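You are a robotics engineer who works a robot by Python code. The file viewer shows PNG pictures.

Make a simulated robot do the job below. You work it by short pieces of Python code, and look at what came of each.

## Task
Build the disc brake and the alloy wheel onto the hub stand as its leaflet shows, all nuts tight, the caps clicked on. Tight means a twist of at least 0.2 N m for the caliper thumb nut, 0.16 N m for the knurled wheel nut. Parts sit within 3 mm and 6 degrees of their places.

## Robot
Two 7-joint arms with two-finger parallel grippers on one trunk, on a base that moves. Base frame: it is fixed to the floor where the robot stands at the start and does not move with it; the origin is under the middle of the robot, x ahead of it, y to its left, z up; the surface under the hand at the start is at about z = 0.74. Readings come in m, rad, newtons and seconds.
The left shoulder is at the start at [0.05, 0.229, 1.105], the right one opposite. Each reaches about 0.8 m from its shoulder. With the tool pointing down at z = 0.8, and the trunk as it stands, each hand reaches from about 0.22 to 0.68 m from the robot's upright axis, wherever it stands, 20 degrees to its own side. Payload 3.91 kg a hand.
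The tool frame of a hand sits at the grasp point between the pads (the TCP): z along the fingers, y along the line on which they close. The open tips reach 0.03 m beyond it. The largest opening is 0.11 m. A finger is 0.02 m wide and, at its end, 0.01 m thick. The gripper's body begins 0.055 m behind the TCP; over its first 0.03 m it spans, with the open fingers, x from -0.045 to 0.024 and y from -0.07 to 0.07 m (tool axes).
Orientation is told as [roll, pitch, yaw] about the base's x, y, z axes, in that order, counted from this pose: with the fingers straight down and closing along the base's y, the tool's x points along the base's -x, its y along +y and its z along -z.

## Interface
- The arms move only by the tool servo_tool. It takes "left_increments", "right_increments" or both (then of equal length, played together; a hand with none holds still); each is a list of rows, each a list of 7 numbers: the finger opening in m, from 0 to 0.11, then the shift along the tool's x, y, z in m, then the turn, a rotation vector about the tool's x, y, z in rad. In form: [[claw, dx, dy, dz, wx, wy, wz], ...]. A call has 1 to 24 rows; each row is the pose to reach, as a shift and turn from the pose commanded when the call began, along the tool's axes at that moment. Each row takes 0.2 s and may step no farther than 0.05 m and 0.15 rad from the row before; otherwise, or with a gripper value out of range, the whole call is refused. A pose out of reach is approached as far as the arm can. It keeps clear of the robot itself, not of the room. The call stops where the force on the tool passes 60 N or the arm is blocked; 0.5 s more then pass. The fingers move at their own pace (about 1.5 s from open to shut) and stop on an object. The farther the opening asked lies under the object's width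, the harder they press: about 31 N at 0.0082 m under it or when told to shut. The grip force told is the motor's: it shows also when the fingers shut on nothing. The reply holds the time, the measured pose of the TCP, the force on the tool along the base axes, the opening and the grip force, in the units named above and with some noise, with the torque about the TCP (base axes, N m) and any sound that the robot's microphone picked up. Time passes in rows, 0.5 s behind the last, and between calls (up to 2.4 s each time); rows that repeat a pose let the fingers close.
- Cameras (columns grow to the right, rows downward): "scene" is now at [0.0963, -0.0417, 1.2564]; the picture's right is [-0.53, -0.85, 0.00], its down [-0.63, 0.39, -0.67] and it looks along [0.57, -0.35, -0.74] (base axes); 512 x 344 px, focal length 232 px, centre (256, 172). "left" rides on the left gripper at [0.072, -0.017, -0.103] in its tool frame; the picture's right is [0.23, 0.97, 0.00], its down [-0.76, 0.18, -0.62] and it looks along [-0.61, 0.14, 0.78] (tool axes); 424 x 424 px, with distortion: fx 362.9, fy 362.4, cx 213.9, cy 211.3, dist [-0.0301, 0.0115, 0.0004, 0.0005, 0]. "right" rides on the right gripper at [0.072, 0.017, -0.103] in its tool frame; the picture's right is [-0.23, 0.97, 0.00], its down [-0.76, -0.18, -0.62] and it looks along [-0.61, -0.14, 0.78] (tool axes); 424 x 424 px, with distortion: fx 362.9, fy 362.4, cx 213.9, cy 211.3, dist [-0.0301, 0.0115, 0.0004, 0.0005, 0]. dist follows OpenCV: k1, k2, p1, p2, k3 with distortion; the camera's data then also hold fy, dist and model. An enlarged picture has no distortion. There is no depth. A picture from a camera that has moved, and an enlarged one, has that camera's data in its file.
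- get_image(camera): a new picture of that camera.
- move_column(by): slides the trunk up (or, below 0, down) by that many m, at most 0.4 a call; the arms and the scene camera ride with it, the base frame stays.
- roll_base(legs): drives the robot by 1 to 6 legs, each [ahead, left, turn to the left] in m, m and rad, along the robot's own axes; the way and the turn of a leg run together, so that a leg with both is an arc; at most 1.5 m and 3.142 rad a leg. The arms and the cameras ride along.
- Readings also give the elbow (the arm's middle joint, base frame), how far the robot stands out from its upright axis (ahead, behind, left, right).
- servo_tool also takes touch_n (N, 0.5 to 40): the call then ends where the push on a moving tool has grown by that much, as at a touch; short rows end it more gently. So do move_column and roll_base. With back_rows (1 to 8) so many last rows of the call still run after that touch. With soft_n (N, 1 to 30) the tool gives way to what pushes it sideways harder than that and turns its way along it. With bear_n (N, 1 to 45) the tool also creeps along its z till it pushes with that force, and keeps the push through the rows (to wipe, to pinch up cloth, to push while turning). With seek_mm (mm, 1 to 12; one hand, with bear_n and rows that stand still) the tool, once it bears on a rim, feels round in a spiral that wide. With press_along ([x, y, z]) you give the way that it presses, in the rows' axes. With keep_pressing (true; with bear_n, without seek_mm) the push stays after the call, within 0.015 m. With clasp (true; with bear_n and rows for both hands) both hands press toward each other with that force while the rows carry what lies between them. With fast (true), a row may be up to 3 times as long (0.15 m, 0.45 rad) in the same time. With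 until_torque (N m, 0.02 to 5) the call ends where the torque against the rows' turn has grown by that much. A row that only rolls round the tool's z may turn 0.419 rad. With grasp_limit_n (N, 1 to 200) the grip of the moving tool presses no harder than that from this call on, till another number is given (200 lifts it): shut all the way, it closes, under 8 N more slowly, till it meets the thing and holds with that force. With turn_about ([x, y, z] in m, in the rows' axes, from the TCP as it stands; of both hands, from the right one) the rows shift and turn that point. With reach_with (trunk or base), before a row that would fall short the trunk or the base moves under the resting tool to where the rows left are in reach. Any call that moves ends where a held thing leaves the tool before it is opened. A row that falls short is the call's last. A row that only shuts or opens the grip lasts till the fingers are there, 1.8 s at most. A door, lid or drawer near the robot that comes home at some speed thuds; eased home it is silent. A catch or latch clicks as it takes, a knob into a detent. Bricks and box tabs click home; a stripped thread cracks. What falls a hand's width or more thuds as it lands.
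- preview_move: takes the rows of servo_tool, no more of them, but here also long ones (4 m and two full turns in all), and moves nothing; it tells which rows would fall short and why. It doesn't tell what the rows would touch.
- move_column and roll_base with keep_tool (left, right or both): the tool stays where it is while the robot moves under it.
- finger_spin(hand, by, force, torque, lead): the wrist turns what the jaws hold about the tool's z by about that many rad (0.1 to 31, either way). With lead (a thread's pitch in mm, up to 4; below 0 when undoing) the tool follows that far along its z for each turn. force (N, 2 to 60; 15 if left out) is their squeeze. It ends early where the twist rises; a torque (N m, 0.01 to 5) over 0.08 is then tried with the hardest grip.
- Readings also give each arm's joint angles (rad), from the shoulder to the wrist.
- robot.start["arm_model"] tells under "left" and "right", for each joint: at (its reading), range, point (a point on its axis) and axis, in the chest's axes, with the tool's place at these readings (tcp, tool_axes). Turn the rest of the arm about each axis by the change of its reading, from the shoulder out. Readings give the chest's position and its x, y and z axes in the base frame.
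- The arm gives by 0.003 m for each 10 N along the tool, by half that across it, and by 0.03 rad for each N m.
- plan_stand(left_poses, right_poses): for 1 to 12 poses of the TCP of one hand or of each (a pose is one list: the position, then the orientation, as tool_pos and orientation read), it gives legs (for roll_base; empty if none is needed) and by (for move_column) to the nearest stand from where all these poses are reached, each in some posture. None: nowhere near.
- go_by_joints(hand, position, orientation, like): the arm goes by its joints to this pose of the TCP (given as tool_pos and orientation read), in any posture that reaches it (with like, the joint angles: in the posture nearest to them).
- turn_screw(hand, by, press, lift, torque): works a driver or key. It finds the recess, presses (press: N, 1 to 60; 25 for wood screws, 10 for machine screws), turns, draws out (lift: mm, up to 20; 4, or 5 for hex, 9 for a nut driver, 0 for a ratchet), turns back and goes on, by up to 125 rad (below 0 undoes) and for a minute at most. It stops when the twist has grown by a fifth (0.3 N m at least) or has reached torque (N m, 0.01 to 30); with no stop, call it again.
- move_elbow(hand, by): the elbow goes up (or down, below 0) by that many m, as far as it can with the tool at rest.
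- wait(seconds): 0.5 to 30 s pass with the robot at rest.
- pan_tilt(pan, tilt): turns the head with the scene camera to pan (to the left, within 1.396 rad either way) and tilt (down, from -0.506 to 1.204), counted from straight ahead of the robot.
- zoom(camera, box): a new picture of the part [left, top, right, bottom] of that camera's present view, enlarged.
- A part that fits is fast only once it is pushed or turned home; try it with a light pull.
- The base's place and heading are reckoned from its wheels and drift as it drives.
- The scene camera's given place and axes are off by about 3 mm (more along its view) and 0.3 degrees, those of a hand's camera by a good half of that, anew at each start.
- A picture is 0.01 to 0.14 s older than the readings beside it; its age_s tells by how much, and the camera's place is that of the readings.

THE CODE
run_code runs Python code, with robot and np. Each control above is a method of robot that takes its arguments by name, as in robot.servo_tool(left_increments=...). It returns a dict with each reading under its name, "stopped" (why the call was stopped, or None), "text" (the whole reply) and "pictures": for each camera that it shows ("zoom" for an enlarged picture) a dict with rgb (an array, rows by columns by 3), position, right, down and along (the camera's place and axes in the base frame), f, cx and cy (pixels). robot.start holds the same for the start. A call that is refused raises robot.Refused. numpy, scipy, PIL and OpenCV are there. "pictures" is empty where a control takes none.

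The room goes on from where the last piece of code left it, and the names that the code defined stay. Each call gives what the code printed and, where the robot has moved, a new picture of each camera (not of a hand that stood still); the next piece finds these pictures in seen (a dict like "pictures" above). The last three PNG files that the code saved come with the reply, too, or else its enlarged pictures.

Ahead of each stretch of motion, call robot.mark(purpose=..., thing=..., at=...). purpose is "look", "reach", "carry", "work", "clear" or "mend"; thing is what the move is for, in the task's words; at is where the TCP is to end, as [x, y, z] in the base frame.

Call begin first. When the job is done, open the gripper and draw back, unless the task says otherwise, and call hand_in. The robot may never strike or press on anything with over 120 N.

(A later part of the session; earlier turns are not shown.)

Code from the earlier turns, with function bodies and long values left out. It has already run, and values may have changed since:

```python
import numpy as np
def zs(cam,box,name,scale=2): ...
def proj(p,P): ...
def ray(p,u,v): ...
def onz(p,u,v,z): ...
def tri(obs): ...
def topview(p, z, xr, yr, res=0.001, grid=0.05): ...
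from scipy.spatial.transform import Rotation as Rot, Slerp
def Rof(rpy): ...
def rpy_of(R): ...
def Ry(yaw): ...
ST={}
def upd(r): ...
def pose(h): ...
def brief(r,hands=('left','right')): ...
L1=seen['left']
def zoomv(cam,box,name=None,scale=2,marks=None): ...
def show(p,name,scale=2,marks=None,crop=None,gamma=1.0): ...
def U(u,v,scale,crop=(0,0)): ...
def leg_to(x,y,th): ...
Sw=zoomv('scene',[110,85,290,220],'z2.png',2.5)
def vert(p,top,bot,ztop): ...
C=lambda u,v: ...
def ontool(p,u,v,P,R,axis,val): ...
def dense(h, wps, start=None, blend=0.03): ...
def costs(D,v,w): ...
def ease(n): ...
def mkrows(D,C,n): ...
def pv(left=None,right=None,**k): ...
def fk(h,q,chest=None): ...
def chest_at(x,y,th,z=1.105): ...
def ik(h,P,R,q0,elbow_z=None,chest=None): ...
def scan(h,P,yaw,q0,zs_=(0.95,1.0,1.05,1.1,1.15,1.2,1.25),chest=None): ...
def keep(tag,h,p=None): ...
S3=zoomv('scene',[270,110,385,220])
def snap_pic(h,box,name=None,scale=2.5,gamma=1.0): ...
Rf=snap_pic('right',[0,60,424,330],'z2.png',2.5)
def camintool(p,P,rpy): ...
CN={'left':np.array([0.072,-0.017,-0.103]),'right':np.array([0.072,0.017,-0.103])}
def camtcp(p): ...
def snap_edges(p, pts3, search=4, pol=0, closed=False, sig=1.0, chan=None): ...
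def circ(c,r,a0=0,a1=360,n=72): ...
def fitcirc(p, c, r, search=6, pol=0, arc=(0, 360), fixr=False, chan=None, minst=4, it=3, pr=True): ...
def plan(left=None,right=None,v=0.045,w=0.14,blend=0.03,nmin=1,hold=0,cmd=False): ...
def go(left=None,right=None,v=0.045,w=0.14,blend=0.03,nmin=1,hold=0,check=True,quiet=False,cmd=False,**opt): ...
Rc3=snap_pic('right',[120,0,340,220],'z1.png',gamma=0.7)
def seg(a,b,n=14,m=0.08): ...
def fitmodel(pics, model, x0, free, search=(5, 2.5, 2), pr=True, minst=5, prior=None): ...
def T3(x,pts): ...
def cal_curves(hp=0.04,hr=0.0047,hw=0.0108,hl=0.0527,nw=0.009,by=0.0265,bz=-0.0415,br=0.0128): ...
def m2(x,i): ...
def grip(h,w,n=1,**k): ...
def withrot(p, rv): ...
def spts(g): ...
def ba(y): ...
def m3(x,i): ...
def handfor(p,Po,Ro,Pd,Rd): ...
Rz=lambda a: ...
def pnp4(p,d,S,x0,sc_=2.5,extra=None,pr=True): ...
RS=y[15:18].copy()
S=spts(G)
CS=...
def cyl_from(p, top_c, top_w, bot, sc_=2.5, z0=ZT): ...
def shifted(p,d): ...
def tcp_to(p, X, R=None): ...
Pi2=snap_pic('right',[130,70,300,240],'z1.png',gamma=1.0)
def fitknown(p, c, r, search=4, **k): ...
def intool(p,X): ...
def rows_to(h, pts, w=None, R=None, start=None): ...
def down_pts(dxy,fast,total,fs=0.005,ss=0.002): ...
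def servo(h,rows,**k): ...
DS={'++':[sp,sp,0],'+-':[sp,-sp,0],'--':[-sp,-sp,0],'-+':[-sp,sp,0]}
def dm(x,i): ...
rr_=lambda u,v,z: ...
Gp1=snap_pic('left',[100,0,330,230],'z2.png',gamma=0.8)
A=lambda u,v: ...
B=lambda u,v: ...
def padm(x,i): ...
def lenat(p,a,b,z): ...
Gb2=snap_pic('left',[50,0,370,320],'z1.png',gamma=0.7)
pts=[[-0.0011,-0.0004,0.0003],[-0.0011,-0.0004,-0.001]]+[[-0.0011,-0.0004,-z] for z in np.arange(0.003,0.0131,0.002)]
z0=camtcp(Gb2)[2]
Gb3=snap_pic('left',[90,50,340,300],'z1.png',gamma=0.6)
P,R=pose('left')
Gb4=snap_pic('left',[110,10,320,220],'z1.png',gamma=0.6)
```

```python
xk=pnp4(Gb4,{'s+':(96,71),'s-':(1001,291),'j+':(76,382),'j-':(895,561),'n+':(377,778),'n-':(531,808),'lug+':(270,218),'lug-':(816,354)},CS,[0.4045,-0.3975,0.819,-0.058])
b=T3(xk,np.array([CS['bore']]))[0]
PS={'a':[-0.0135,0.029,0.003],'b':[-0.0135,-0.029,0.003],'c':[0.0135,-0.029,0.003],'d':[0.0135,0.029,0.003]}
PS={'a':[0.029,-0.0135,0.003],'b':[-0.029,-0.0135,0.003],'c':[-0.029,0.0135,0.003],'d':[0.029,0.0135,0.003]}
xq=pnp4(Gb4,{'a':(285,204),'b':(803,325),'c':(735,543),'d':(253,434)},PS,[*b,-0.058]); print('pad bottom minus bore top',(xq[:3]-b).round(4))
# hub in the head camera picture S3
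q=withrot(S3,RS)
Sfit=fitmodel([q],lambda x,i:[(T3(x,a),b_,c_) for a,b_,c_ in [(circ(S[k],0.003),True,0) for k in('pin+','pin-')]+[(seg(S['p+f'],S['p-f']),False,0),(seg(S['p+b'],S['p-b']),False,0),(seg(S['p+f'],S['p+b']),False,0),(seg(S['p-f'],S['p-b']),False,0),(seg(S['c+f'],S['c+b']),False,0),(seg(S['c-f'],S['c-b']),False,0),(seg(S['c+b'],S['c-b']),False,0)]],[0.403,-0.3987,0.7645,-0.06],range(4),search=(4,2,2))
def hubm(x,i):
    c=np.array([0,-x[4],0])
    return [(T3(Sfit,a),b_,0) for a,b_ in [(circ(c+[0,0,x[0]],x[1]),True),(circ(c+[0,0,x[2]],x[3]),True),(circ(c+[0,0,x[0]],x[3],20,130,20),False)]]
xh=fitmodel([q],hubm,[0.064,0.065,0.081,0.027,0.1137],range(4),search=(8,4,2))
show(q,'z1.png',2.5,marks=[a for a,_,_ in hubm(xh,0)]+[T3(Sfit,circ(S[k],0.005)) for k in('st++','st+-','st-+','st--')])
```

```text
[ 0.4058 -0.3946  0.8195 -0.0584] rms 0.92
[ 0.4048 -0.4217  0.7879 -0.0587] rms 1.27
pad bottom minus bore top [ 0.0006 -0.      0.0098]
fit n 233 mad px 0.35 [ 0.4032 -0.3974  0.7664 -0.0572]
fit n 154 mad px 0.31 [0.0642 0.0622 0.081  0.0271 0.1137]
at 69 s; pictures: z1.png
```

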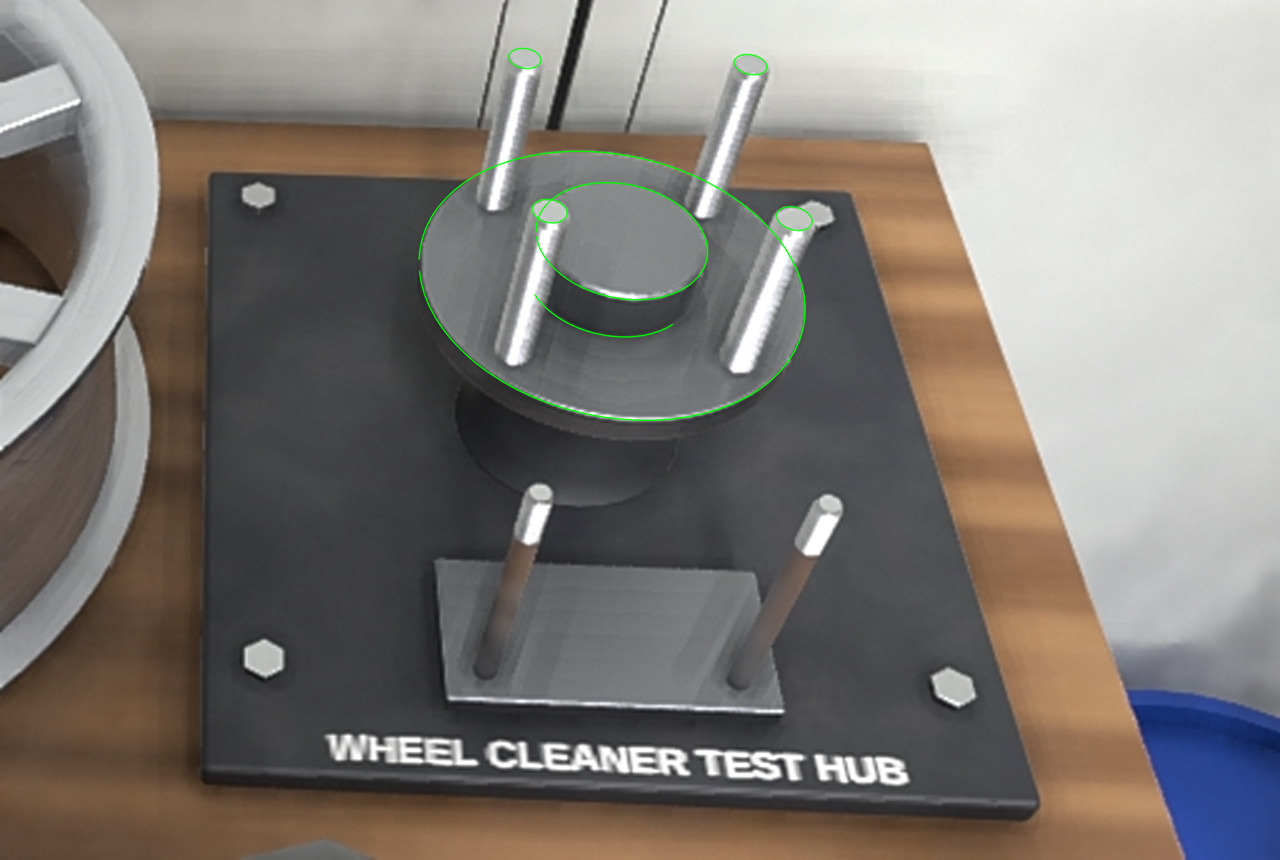

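```python
q=withrot(Sw,RS)
xw=pnp4(q,{'+-':(584,289),'--':(751,295),'-+':(722,416),'++':(543,409)},DS,[0.72,-0.52,0.85,0])
rw=lambda u,v,z:np.linalg.norm(onz(q,*U(u,v,2.5),z)[:2]-xw[:2]).round(4)
for dz in (0.01,0.02,0.025,0.03): print(dz,[rw(u,v,xw[2]+dz) for u,v in ((194,400),(1061,290),(720,56),(560,643))])
for dz in (-0.09,-0.1,-0.11): print(dz,[rw(u,v,xw[2]+dz) for u,v in ((311,600),(1053,490),(640,821))])
print('bore',rw(568,360,xw[2]),rw(734,345,xw[2]),'pad',rw(476,365,xw[2]),rw(825,360,xw[2]))
for dz in (0.01,0.015,0.02,0.025): print(dz,'knee',[rw(u,v,xw[2]+dz) for u,v in ((385,380),(886,270),(598,170),(697,494))],'end',[rw(u,v,xw[2]+dz) for u,v in ((254,394),(990,226),(580,100),(720,582))])
phi=np.radians(20); u_=np.array([np.cos(phi),np.sin(phi),0])
chD=chest_at(0.70,0.04,np.radians(-70))
for h,sg in(('left',1),('right',-1)):
    for z in (0.95,0.797):
        qq,e,er,el=ik(h,np.array([1.009,-0.304,z])+sg*0.085*u_,Ry(phi),np.array(ST[h+'_joint angles']),1.1,chD); print('pick',h,z,qq.round(2),round(e,4),el.round(2))
    for z in (0.94,0.84):
        qq,e,er,el=ik(h,np.array([0.398,-0.511,z])+sg*0.078*u_,Ry(phi),np.array(ST[h+'_joint angles']),1.1); print('place',h,z,qq.round(2),round(e,4),el.round(2))
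```

```text
[ 0.7108 -0.5266  0.8373 -0.0622] rms 0.10
0.01 [np.float64(0.1726), np.float64(0.1686), np.float64(0.1942), np.float64(0.1526)]
0.02 [np.float64(0.1676), np.float64(0.1668), np.float64(0.1787), np.float64(0.1596)]
0.025 [np.float64(0.1654), np.float64(0.1661), np.float64(0.171), np.float64(0.1631)]
0.03 [np.float64(0.1634), np.float64(0.1657), np.float64(0.1633), np.float64(0.1667)]
-0.09 [np.float64(0.1648), np.float64(0.1656), np.float64(0.1651)]
-0.1 [np.float64(0.1678), np.float64(0.1664), np.float64(0.1597)]
-0.11 [np.float64(0.1714), np.float64(0.1677), np.float64(0.1542)]
bore 0.0329 0.0337 pad 0.0695 0.0716
0.01 knee [np.float64(0.1012), np.float64(0.1014), np.float64(0.1115), np.float64(0.0919)] end [np.float64(0.1503), np.float64(0.1523), np.float64(0.1674), np.float64(0.1344)]
0.015 knee [np.float64(0.0999), np.float64(0.1), np.float64(0.1044), np.float64(0.0965)] end [np.float64(0.148), np.float64(0.1498), np.float64(0.1597), np.float64(0.1385)]
0.02 knee [np.float64(0.0989), np.float64(0.0989), np.float64(0.0973), np.float64(0.101)] end [np.float64(0.146), np.float64(0.1475), np.float64(0.1519), np.float64(0.1425)]
0.025 knee [np.float64(0.0982), np.float64(0.0982), np.float64(0.0902), np.float64(0.1056)] end [np.float64(0.1443), np.float64(0.1454), np.float64(0.1441), np.float64(0.1466)]
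pick left 0.95 [ 1.52  1.01 -1.4   1.92 -1.55  1.7  -0.66] 0.0 [ 1.23 -0.01  1.1 ]
pick left 0.797 [ 1.59  0.94 -1.98  1.85 -1.68  1.19 -0.64] 0.0 [ 1.23 -0.03  1.1 ]
place left 0.94 [ 1.55  0.01 -1.44  1.13 -1.65  1.68 -0.  ] 0.0 [ 0.74 -0.36  1.1 ]
place left 0.84 [ 1.57 -0.02 -1.85  1.09 -1.44  1.33 -0.02] 0.0 [ 0.74 -0.36  1.1 ]
pick right 0.95 [ 1.55 -0.02 -1.43  1.38 -1.62  1.71  2.97] 0.0 [ 0.63 -0.37  1.1 ]
pick right 0.797 [ 1.58 -0.09 -1.98  1.31 -1.45  1.18  2.95] 0.0 [ 0.65 -0.36  1.1 ]
place right 0.94 [ 1.55  0.49 -1.44  1.17 -1.64  1.68  1.79] 0.0 [ 0.18 -0.28  1.1 ]
place right 0.84 [ 1.57  0.47 -1.84  1.14 -1.45  1.33  1.78] 0.0 [ 0.19 -0.28  1.1 ]
at 69 s; pictures: none, as the robot has not moved
```

```python
phi=np.radians(30); u_=np.array([np.cos(phi),np.sin(phi),0])
SD=(0.70,0.04,np.radians(-68)); SM=tuple(ST['robot x, y, heading'])
def frame_to_now(P,yaw,stand):
    x0,y0,t0=ST['robot x, y, heading']; dt=t0-stand[2]
    return np.array([x0,y0,0])+Rz(dt)@(np.array(P)-[stand[0],stand[1],0]), yaw+dt
dc=np.array([1.009,-0.304,0.95])
Lp,ly=frame_to_now(dc+0.088*u_,phi,SD); Rp,ry=frame_to_now(dc-0.088*u_,phi,SD); print(Lp,Rp,ly)
P,R=pose('left')
Lw=[([P[0]+0.02,P[1],0.95],None,0.04),(Lp,ly,0.04)]; Rw=[(Rp,ry,0.04)]
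pv(Lw,Rw)
robot.mark(purpose='reach',thing='brake disc',at=[1.009,-0.304,0.80])
r=go(Lw,Rw)
lg=leg_to(*SD); print(lg)
r=upd(robot.roll_base(legs=[lg])); brief(r); print(r['robot x, y, heading'])
```

```text
[ 0.77579984 -0.42902672  0.95      ] [ 0.59992307 -0.43561157  0.95      ] 0.03742266695444296
14 every row is in reach
t 72.2 stopped: None
  left p [ 0.7764 -0.429   0.9509] o [0.004 0.    0.04 ] F [-0.4, 0.5, 0.3] T [0.03, 0.0, -0.01] w 0.0405 gf 0.1 q [ 1.76  1.   -1.69  1.94 -1.46  1.57 -0.48]
  right p [ 0.5977 -0.436   0.951 ] o [ 0.002 -0.005  0.037] F [-0.2, -0.1, 0.0] T [0.01, -0.02, 0.02] w 0.0402 gf 0.0 q [ 1.65  0.03 -1.56  1.35 -1.5   1.6   2.76]
  > left joints allow a turn about the tool's z of: [2.443, -3.491]
  > right joints allow a turn about the tool's z of: [0.175, -5.76]
[-0.0061281895546099795, 0.12796400753058793, 0.48617610864385585]
t 74.0 stopped: None
  left p [ 1.0825 -0.2603  0.9508] o [0.001 0.004 0.529] F [0.2, -0.1, 0.7] T [-0.01, 0.01, -0.01] w 0.0405 gf 0.0 q [ 1.76  1.   -1.69  1.94 -1.45  1.57 -0.48]
  right p [ 0.928  -0.3515  0.9509] o [0.    0.    0.526] F [0.0, -0.9, 0.5] T [0.02, -0.02, -0.03] w 0.0402 gf 0.1 q [ 1.65  0.02 -1.56  1.35 -1.5   1.6   2.76]
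[0.695, 0.0408, -1.187]
at 74 s; pictures: scene, right, left
```

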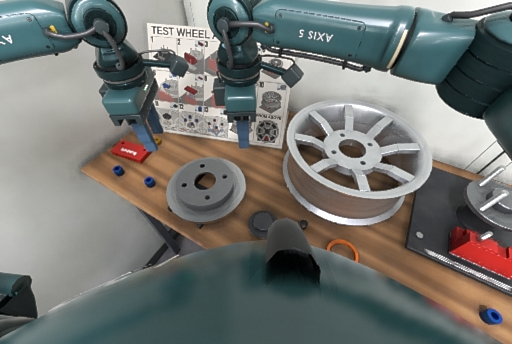

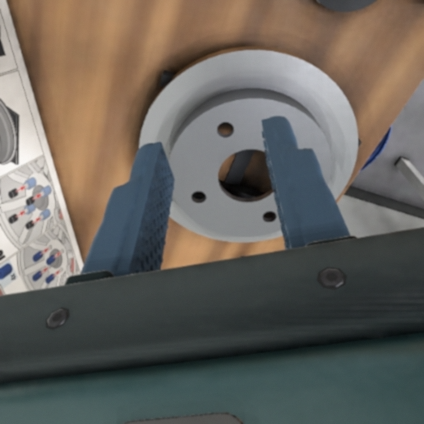

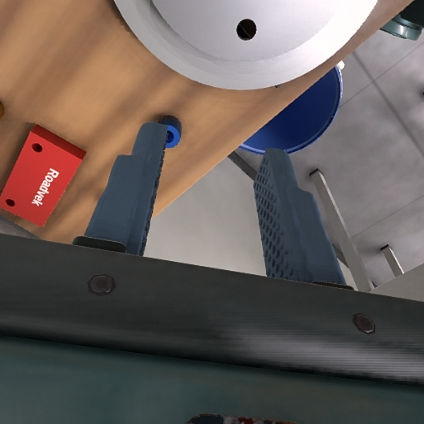

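```python
Dr=snap_pic('right',[130,35,370,275]); Dl=snap_pic('left',[100,0,390,290])
def discm(x,i=0,tilt=None):
    C=[circ([0,0,0],0.0275),circ([0,0,0],0.071,n=120),circ([0,0,-0.023],0.1,n=120)]+[circ(DS[k],x[4] if len(x)>4 else 0.0068,n=24) for k in DS]
    Rr=Rz(x[3])
    if len(x)>5: Rr=Rot.from_rotvec([x[5],x[6],0]).as_matrix()@Rr
    return [(c_@Rr.T+np.array(x[:3]),True,0) for c_ in C]
g=seen['right']
x0=pnp4(g,{'--':(226,129.5),'+-':(199,197),'++':(269.5,217)},DS,[1.009,-0.304,0.787,-0.058],sc_=1)
xr=fitmodel([Dr],discm,[*x0,0.0068],range(5),search=(5,3,2))
xl0=xr.copy(); xl0[:3]+=onz(seen['left'],247,30,xr[2])-T3(xr,np.array([DS['++']]))[0]
xl=fitmodel([Dl],discm,xl0,range(4),search=(6,3,2))
show(Dr,'z1.png',2.5,marks=[a for a,_,_ in discm(xr)]); show(Dl,'z2.png',2.5,marks=[a for a,_,_ in discm(xl)])
zoomv('scene',[140,50,260,145],'z3.png',2.5)
print(camtcp(Dr),camtcp(Dl))
```

```text
[ 1.0137 -0.2908  0.7841 -0.0412] rms 0.11
fit n 313 mad px 0.22 [ 1.0141 -0.2911  0.7835 -0.0356  0.0066]
fit n 108 mad px 0.23 [ 1.0177 -0.2919  0.7865 -0.0384  0.0066]
[ 0.92750253 -0.35025236  0.9478    ] [ 1.08347098 -0.2619067   0.95262988]
at 74 s; pictures: z1.png, z2.png, z3.png
```

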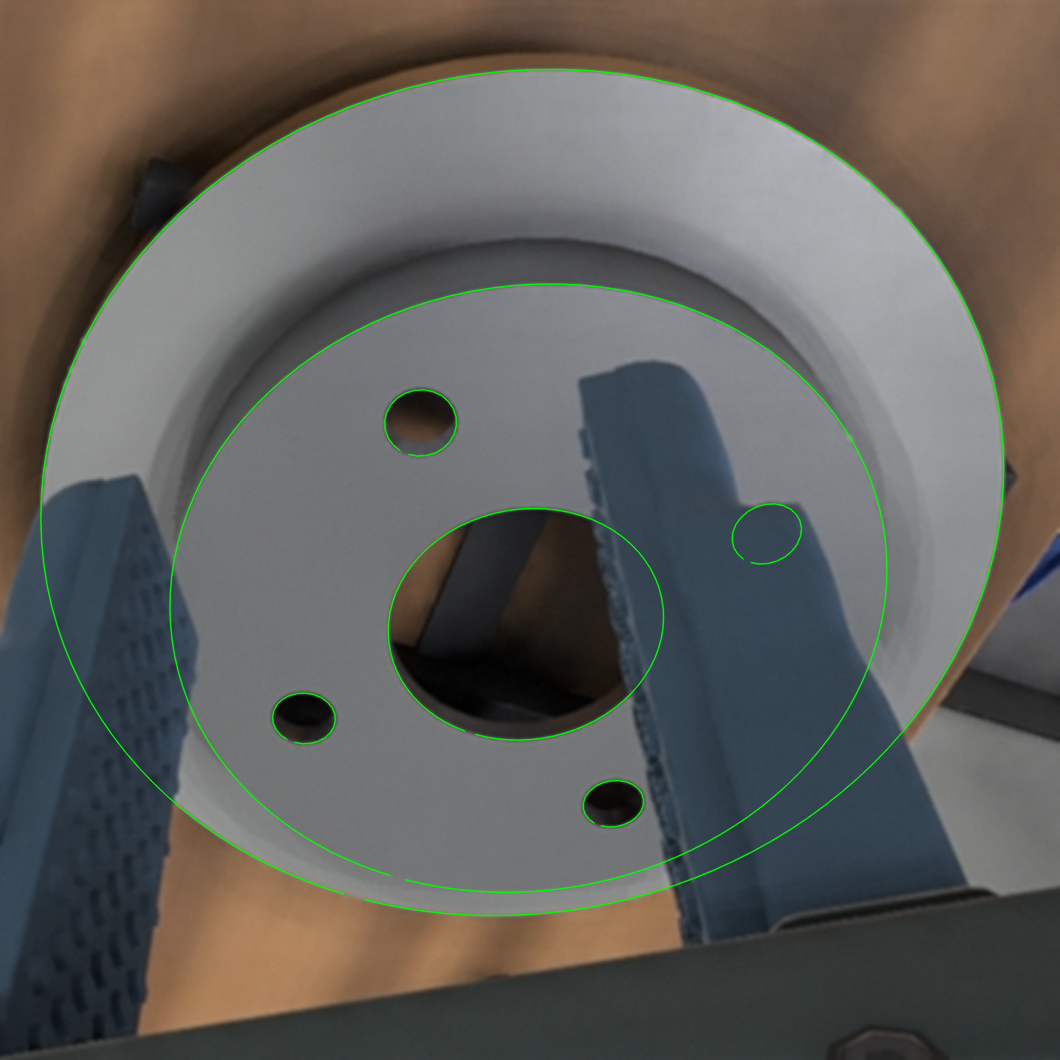

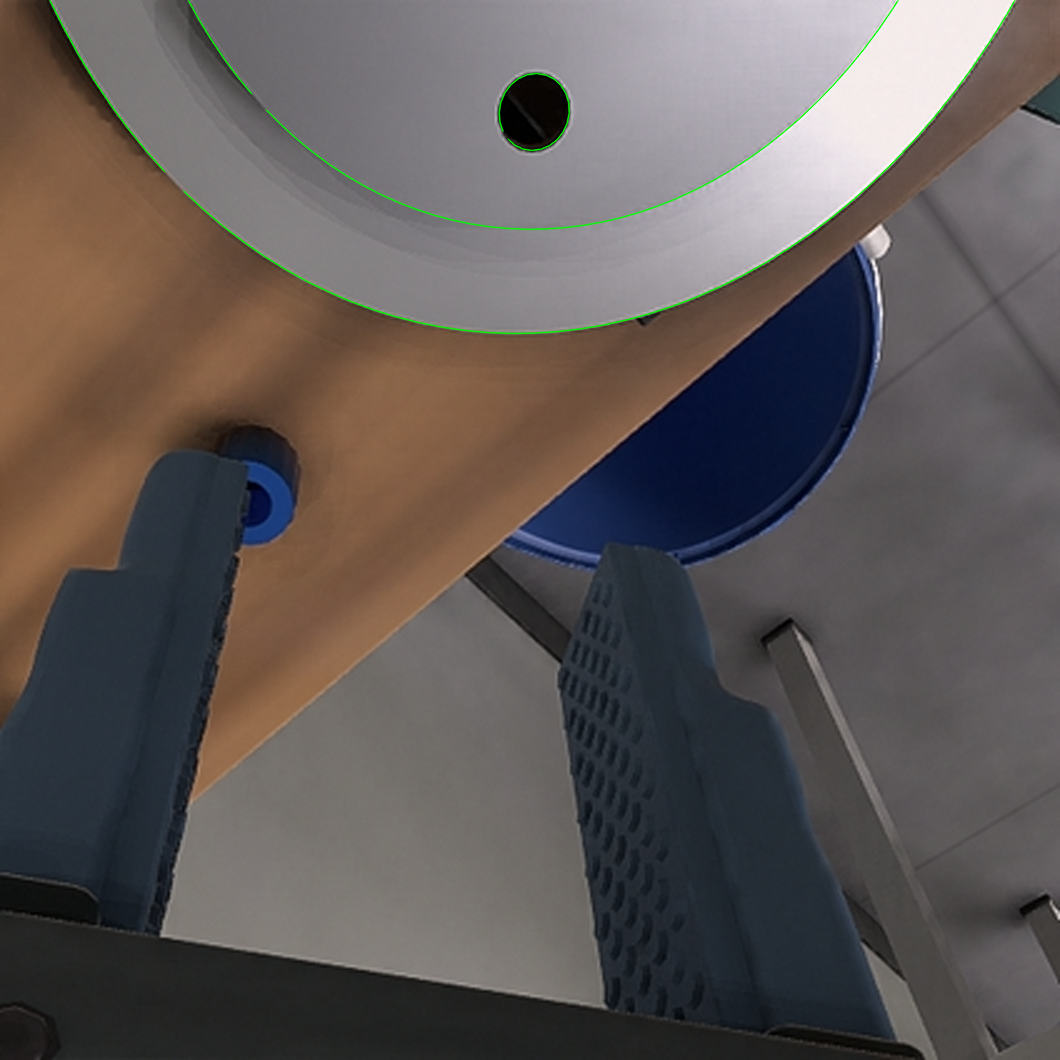

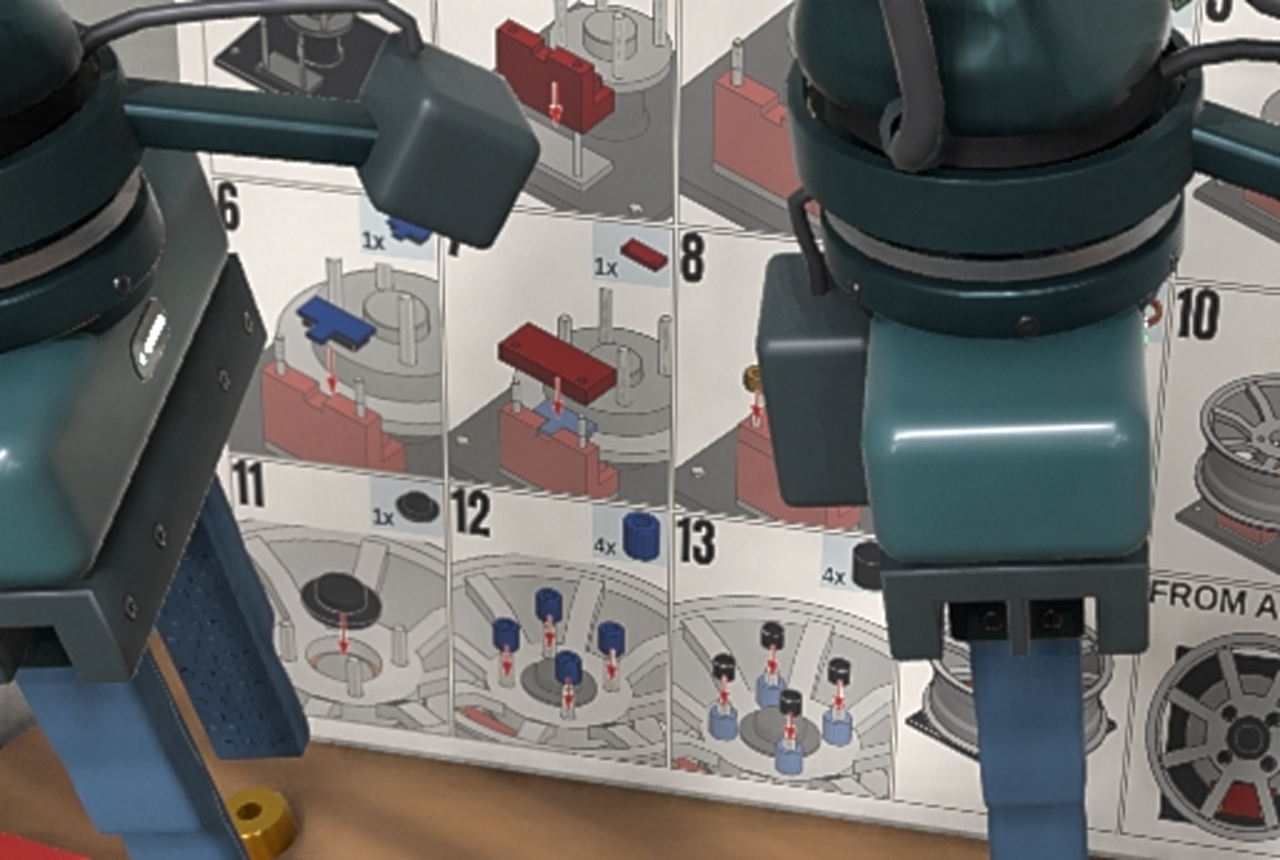

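```python
show(Rf,'z1.png',10,crop=(330,85,400,155),gamma=0.7)
show(L1,'z2.png',10,crop=(40,85,110,155),gamma=0.7)
show(L1,'z3.png',10,crop=(310,145,380,215),gamma=0.7)
```

```text
at 74 s; pictures: z1.png, z2.png, z3.png
```

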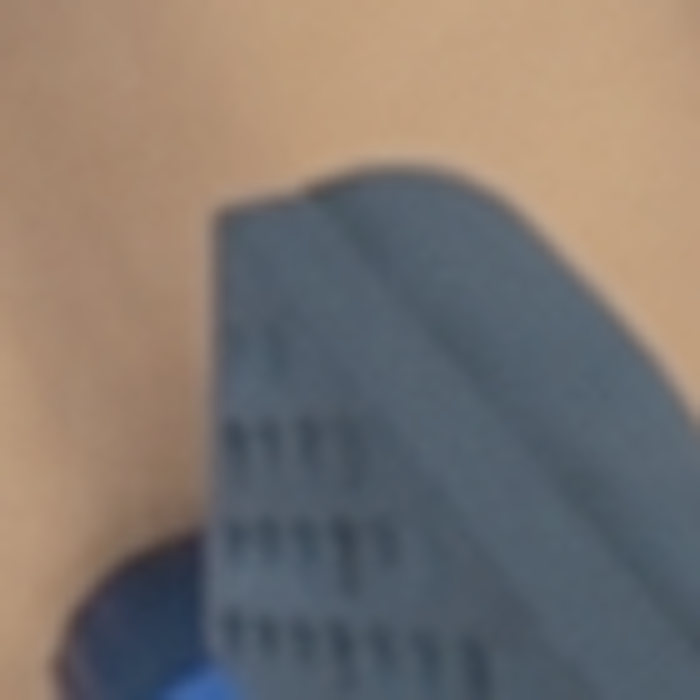

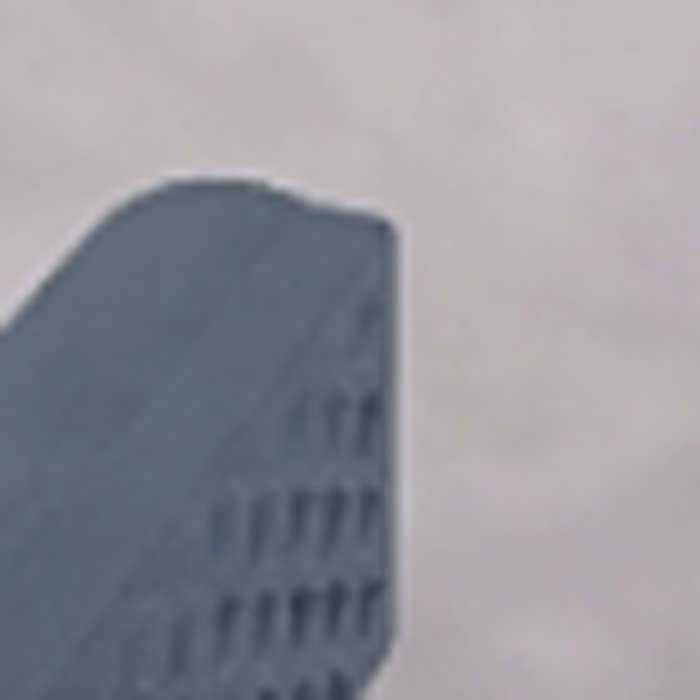

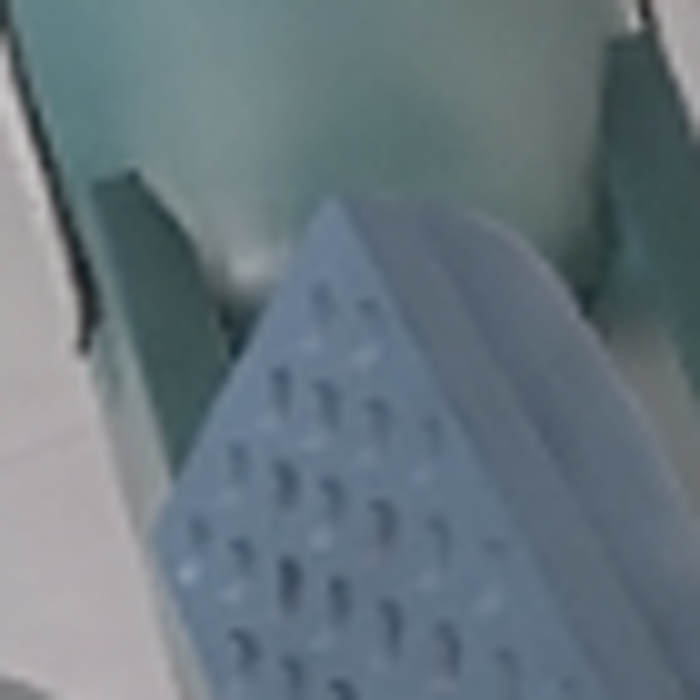

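```python
L1['P'],L1['R'],L1['cam']=np.array([0.3526,-0.0124,1.1183]),Rof([-0.003,-0.004,2.508]),'left'
def ft(p,uv,z): return ontool.__wrapped__(p,uv,z) if hasattr(ontool,'__wrapped__') else None
def ot(p,uv,z):
    o=CN[p['cam']]; d=p['R'].T@ray(p,*uv); return o+d*(z-o[2])/d[2]
for z in (0.03,0.032):
    print('z',z)
    for n,p,uv,w in (('R+',Rf,U(213,210,10,(330,85)),0.1099),('R+',Rc3,U(707,577,2.5),0.0449),('R+',Pi2,U(788,321,2.5),0.0358),('R-',Rc3,U(174,692,2.5),0.0449),('R-',Pi2,U(222,442,2.5),0.0358),
                     ('L-',L1,U(399,219,10,(40,85)),0.11),('L-',Gp1,U(190,558,2.5),0.0619),('L-',Dl,U(249,462,2.5),0.0405),('L+',L1,U(333,193,10,(310,145)),0.11),('L+',Gp1,U(882,707,2.5),0.0619),('L+',Dl,U(606,544,2.5),0.0405)):
        X=ot(p,uv,z); print('  ',n,w,'x %.4f  y-w/2 %.4f'%(X[0],X[1]-np.sign(X[1])*w/2))
```

```text
z 0.03
   R+ 0.1099 x 0.0092  y-w/2 0.0011
   R+ 0.0449 x 0.0093  y-w/2 0.0013
   R+ 0.0358 x 0.0093  y-w/2 0.0014
   R- 0.0449 x 0.0092  y-w/2 0.0004
   R- 0.0358 x 0.0094  y-w/2 -0.0002
   L- 0.11 x 0.0072  y-w/2 0.0002
   L- 0.0619 x 0.0068  y-w/2 -0.0003
   L- 0.0405 x 0.0069  y-w/2 0.0001
   L+ 0.11 x 0.0063  y-w/2 -0.0004
   L+ 0.0619 x 0.0066  y-w/2 0.0008
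   L+ 0.0405 x 0.0063  y-w/2 0.0008
z 0.032
   R+ 0.1099 x 0.0082  y-w/2 0.0017
   R+ 0.0449 x 0.0084  y-w/2 0.0014
   R+ 0.0358 x 0.0084  y-w/2 0.0015
   R- 0.0449 x 0.0083  y-w/2 -0.0002
   R- 0.0358 x 0.0084  y-w/2 -0.0007
   L- 0.11 x 0.0062  y-w/2 -0.0004
   L- 0.0619 x 0.0058  y-w/2 -0.0005
   L- 0.0405 x 0.0060  y-w/2 0.0001
   L+ 0.11 x 0.0054  y-w/2 0.0007
   L+ 0.0619 x 0.0056  y-w/2 0.0016
   L+ 0.0405 x 0.0053  y-w/2 0.0014
at 74 s; pictures: none, as the robot has not moved
```

```python
GC={'right':np.array([-0.0005,0.0006,0.0007]),'left':np.array([-0.0037,0.0005,0.002])}
Rt=Ry(phi)
Lt=tcp_to(Dl,xl[:3]+0.083*u_+[0,0,0.045],Rt); Rt_=tcp_to(Dr,xr[:3]-0.083*u_+[0,0,0.045],Rt); print(Lt,Rt_)
r=go([(Lt,Rt,0.04)],[(Rt_,Rt,0.04)],v=0.03)
Dr2=snap_pic('right',[60,0,400,300]); Dl2=snap_pic('left',[60,0,400,300])
xr2=fitmodel([Dr2],discm,xr,range(4),search=(8,4,2)); xl2=fitmodel([Dl2],discm,xl,range(4),search=(8,4,2))
show(Dr2,'z1.png',2,marks=[a for a,_,_ in discm(xr2)]); show(Dl2,'z2.png',2,marks=[a for a,_,_ in discm(xl2)])
print((intool(Dr2,xr2[:3])-GC['right']).round(4),(intool(Dl2,xl2[:3])-GC['left']).round(4))
```

```text
[ 1.08568382 -0.2510728   0.83163034] [ 0.94255115 -0.33466306  0.83225713]
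t 76.3 stopped: None
  left p [ 1.0851 -0.2529  0.8324] o [0.005 0.003 0.521] F [0.8, 0.6, -0.2] T [0.05, -0.01, 0.02] w 0.0405 gf 0.1 q [ 1.52  1.   -1.79  1.94 -1.68  1.34 -0.48]
  right p [ 0.9423 -0.3356  0.8297] o [0.    0.    0.528] F [0.6, -0.6, -0.1] T [-0.01, -0.01, 0.04] w 0.0402 gf 0.1 q [ 1.46 -0.04 -1.7   1.3  -1.65  1.42  2.78]
  > left joints allow a turn about the tool's z of: [2.443, -3.491]
  > right joints allow a turn about the tool's z of: [0.175, -5.76]
fit n 143 mad px 0.25 [ 1.0151 -0.2922  0.785  -0.0349  0.0066]
fit n 95 mad px 0.25 [ 1.0179 -0.2912  0.7854 -0.0446  0.0066]
[-0.0832 -0.001   0.0435] [0.0818 0.0002 0.046 ]
at 76 s; pictures: scene, right, left, z1.png, z2.png
```

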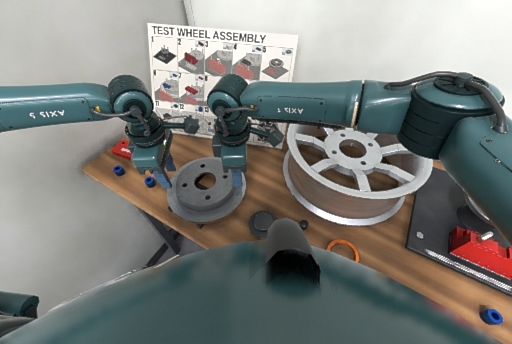

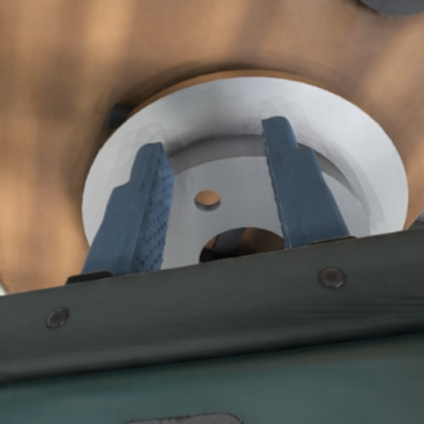

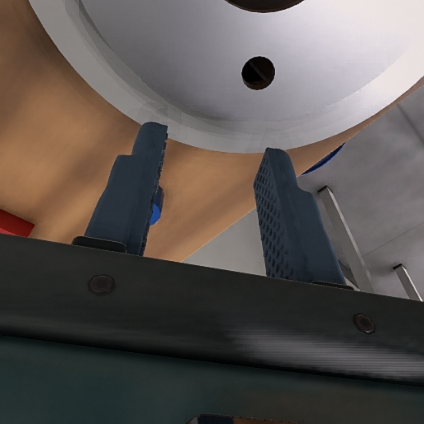

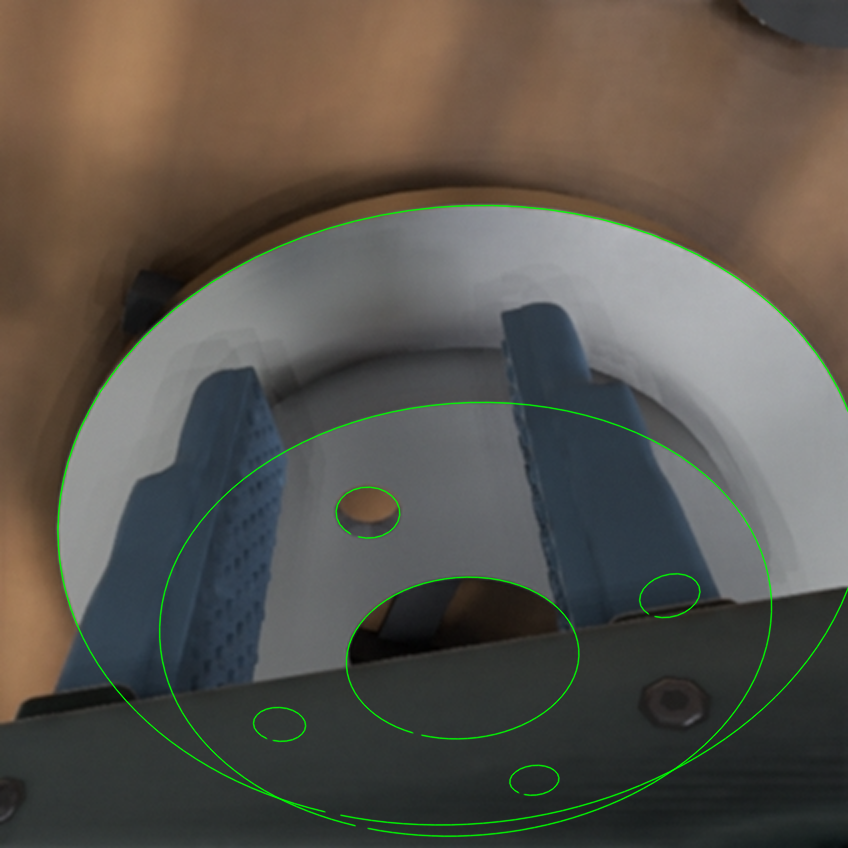

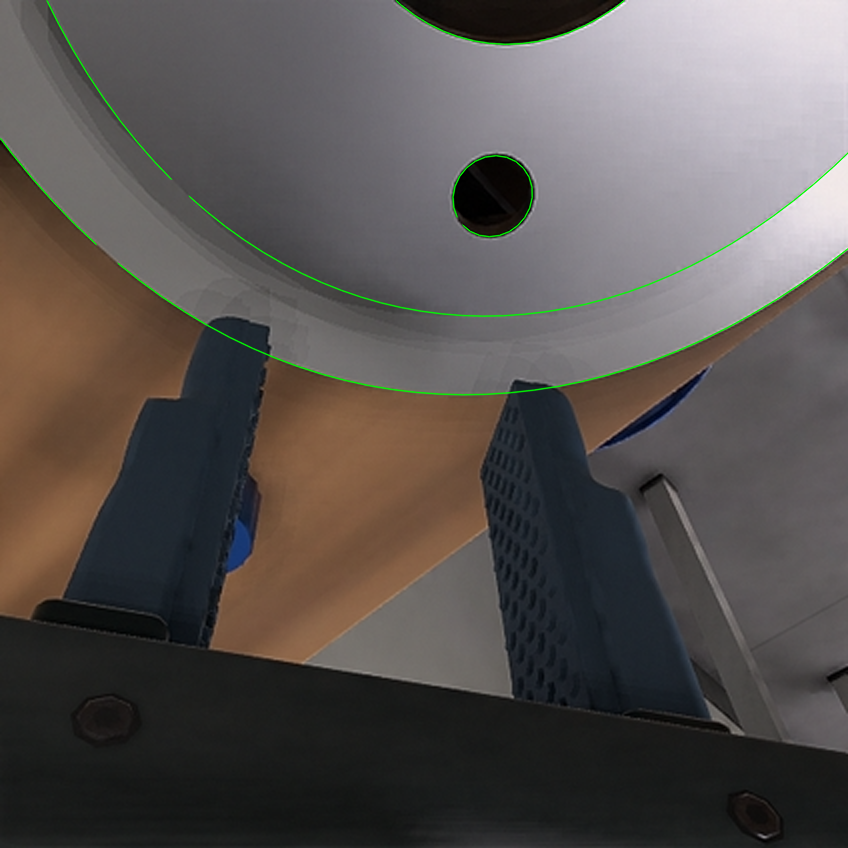

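```python
Lt=tcp_to(Dl2,xl2[:3]+0.081*u_+[0,0,0.0105],Rt); Rt_=tcp_to(Dr2,xr2[:3]-0.081*u_+[0,0,0.0105],Rt)
r=go([(Lt,Rt,0.04)],[(Rt_,Rt,0.04)],v=0.006,touch_n=5)
assert not r['stopped']
def mid_in_right():
    Pl,_=pose('left'); Pr,Rr=pose('right'); return [float(a) for a in Rr.T@((Pl-Pr)/2)]
robot.mark(purpose='work',thing='brake disc',at=[float(a) for a in (Lt+Rt_)/2])
still=[[0.04,0,0,0,0,0,0]]*8
r=upd(robot.servo_tool(left_increments=still,right_increments=still,clasp=True,bear_n=32,turn_about=mid_in_right())); brief(r)
```

```text
t 78.3 stopped: None
  left p [ 1.0844 -0.2508  0.7963] o [-0.004 -0.005  0.522] F [-0.9, -0.1, -0.7] T [-0.04, -0.03, 0.0] w 0.0405 gf 0.0 q [ 1.47  0.97 -1.84  1.91 -1.76  1.26 -0.46]
  right p [ 0.9429 -0.3346  0.7991] o [0.002 0.001 0.519] F [0.0, 1.3, -0.7] T [0.0, 0.03, 0.02] w 0.0402 gf 0.1 q [ 1.4  -0.06 -1.74  1.24 -1.69  1.37  2.77]
  > left joints allow a turn about the tool's z of: [2.443, -3.491]
  > right joints allow a turn about the tool's z of: [0.175, -5.76]
t 80.2 stopped: None
  left p [ 1.0791 -0.253   0.7968] o [ 0.    -0.035  0.54 ] F [27.7, 16.4, 5.1] T [0.21, -0.36, -0.06] w 0.041 gf 1.1 q [ 1.46  0.94 -1.84  1.9  -1.77  1.29 -0.41]
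  right p [ 0.9491 -0.3322  0.7977] o [0.006 0.04  0.526] F [-30.8, -13.3, 5.8] T [-0.08, 0.51, 0.46] w 0.0409 gf 3.0 q [ 1.4  -0.11 -1.74  1.19 -1.68  1.4   2.75]
  > left joints allow a turn about the tool's z of: [2.618, -3.491]
  > right joints allow a turn about the tool's z of: [0.175, -5.76]
at 80 s; pictures: scene, right, left
```

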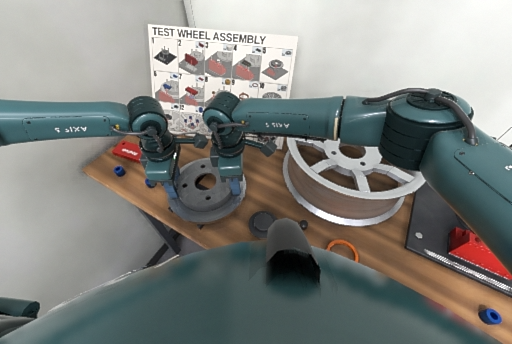

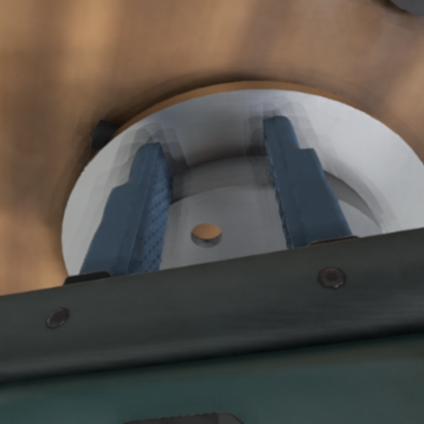

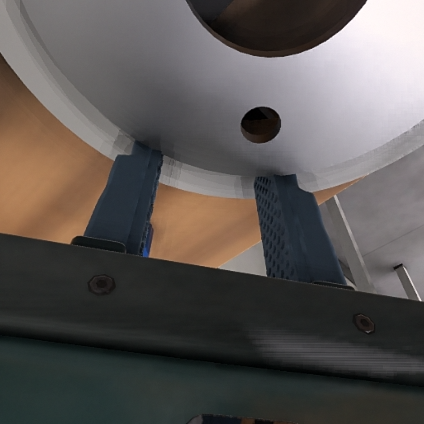

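```python
def disc_in(h,x0,box=[60,0,400,300],free=range(4),name=None,search=(6,3,2)):
    p=snap_pic(h,box); x=fitmodel([p],discm,x0,free,search=search,pr=False)
    print(h,'disc',np.round(x,4),'in tool',(intool(p,x[:3])-GC[h]).round(4))
    if name: show(p,name,2,marks=[a for a,_,_ in discm(x)])
    return p,x
Dr3,xr3=disc_in('right',xr2); Dl3,xl3=disc_in('left',xl2)
def both_rows(shifts,yaws=None,w=0.04):
    out={}
    for h in('left','right'):
        P,R=pose(h)
        out[h+'_increments']=[[w]+[float(a) for a in R.T@np.array(d)]+[float(a) for a in R.T@np.array([0,0,0 if yaws is None else yaws[i]])] for i,d in enumerate(shifts)]
    return out
robot.mark(purpose='carry',thing='brake disc',at=[0.398,-0.511,0.84])
r=upd(robot.servo_tool(**both_rows([[0,0,z] for z in (0.003,0.008,0.015,0.022,0.025,0.025,0.025)]),clasp=True,bear_n=32,turn_about=mid_in_right())); brief(r)
dz=ST['left_tool_pos'][2]-Dl3['P'][2]
Dr4,xr4=disc_in('right',xr3+[0,0,dz,0,0],name='z1.png'); Dl4,xl4=disc_in('left',xl3+[0,0,dz,0,0],name='z2.png')
```

```text
right disc [ 1.0146 -0.2924  0.7848 -0.0339  0.0066] in tool [-0.0769  0.0008  0.0088]
left disc [ 1.0166 -0.2931  0.7845 -0.0437  0.0066] in tool [ 0.0758 -0.0004  0.0071]
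t 81.8 stopped: None
  left p [ 1.0786 -0.2553  0.8144] o [ 0.009 -0.046  0.544] F [30.1, 12.8, -10.3] T [0.39, -0.49, 0.09] w 0.0414 gf 4.8 q [ 1.5   0.95 -1.82  1.92 -1.73  1.34 -0.41]
  right p [ 0.9494 -0.3316  0.8142] o [0.005 0.049 0.524] F [-28.8, -13.6, -11.6] T [-0.36, 0.56, 0.4] w 0.0409 gf 3.0 q [ 1.43 -0.1  -1.73  1.22 -1.67  1.44  2.77]
  > left joints allow a turn about the tool's z of: [2.618, -3.316]
  > right joints allow a turn about the tool's z of: [0.175, -5.76]
right disc [ 1.0163 -0.2925  0.7981 -0.0342  0.0066] in tool [-0.0773  0.0003  0.0098]
left disc [ 1.0175 -0.2926  0.8013 -0.0401  0.0066] in tool [ 0.076  -0.0002  0.0076]
at 82 s; pictures: scene, right, left, z1.png, z2.png
```

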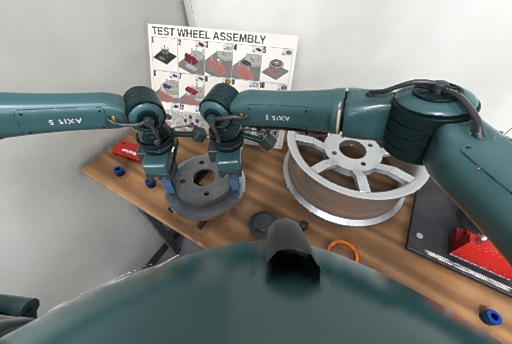

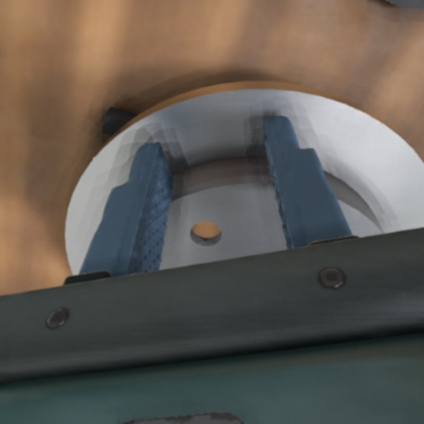

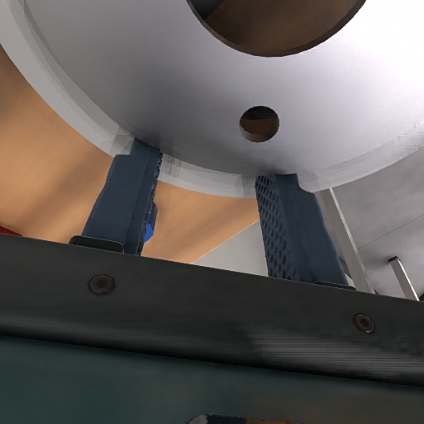

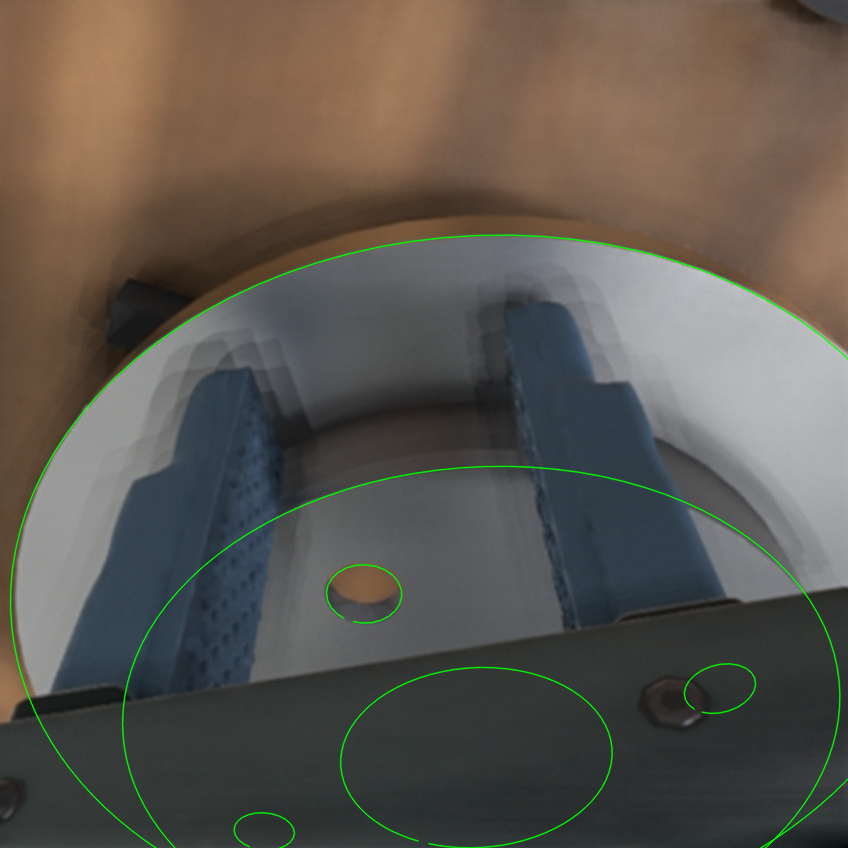

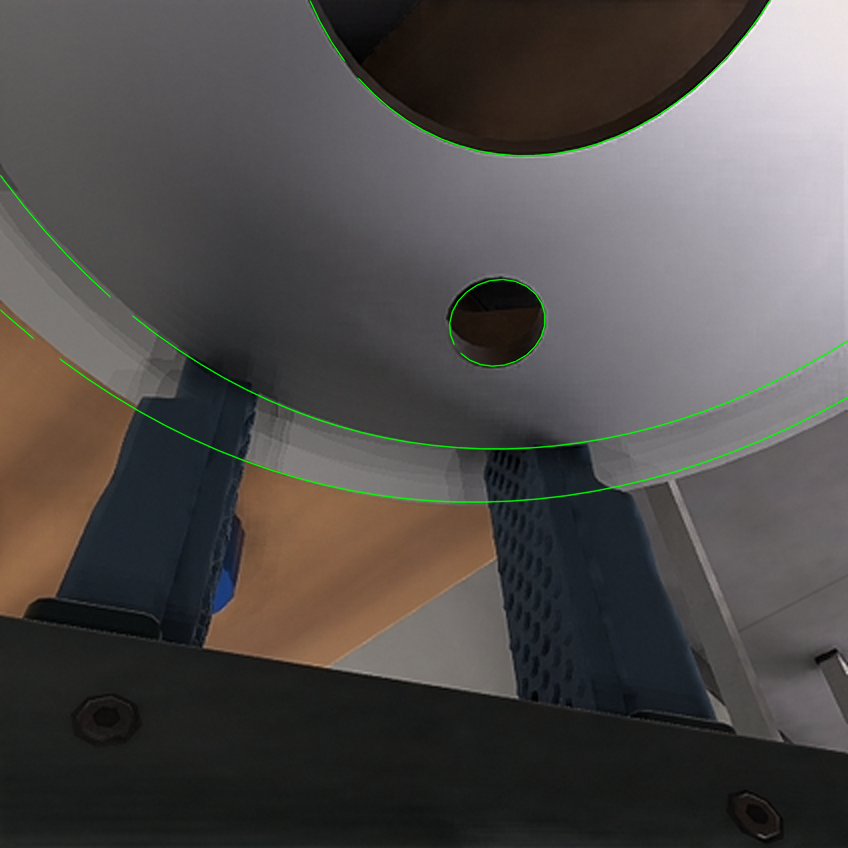

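```python
def smooth(n): 
    t=np.arange(1,n+1)/n; return 3*t**2-2*t**3
r=upd(robot.servo_tool(**both_rows([[0,0,0.135*s_] for s_ in smooth(10)]),clasp=True,bear_n=40,turn_about=mid_in_right())); brief(r)
def carry_x(x,p_old,h):
    # predict the held thing's pose in the present picture frame
    pn=snap_pic(h,[0,0,424,424]); D=pn['R']@p_old['R'].T
    y=np.array(x,float); y[:3]=camtcp(pn)+D@(np.array(x[:3])-camtcp(p_old)); y[3]+=np.arctan2(D[1,0],D[0,0]); return y
Dr5,xr5=disc_in('right',carry_x(xr4,Dr4,'right')); Dl5,xl5=disc_in('left',carry_x(xl4,Dl4,'left'),name='z2.png')
```

```text
t 84.2 stopped: None
  left p [ 1.0781 -0.2541  0.9502] o [ 0.008 -0.047  0.548] F [36.3, 14.9, -9.7] T [0.41, -0.6, 0.18] w 0.0421 gf 3.9 q [ 1.72  0.98 -1.64  1.97 -1.49  1.63 -0.42]
  right p [ 0.9505 -0.3327  0.9505] o [0.005 0.055 0.529] F [-36.1, -15.2, -10.2] T [-0.51, 0.62, 0.67] w 0.0412 gf 3.5 q [ 1.65 -0.09 -1.56  1.27 -1.51  1.65  2.78]
  > left joints allow a turn about the tool's z of: [2.443, -3.316]
  > right joints allow a turn about the tool's z of: [0.175, -5.76]
right disc [ 1.0164 -0.2925  0.9334 -0.0168  0.0066] in tool [-0.0778  0.0007  0.0115]
left disc [ 1.0187 -0.2933  0.9399 -0.0401  0.0066] in tool [ 0.0762 -0.0004  0.0063]
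at 84 s; pictures: scene, right, left, z2.png
```

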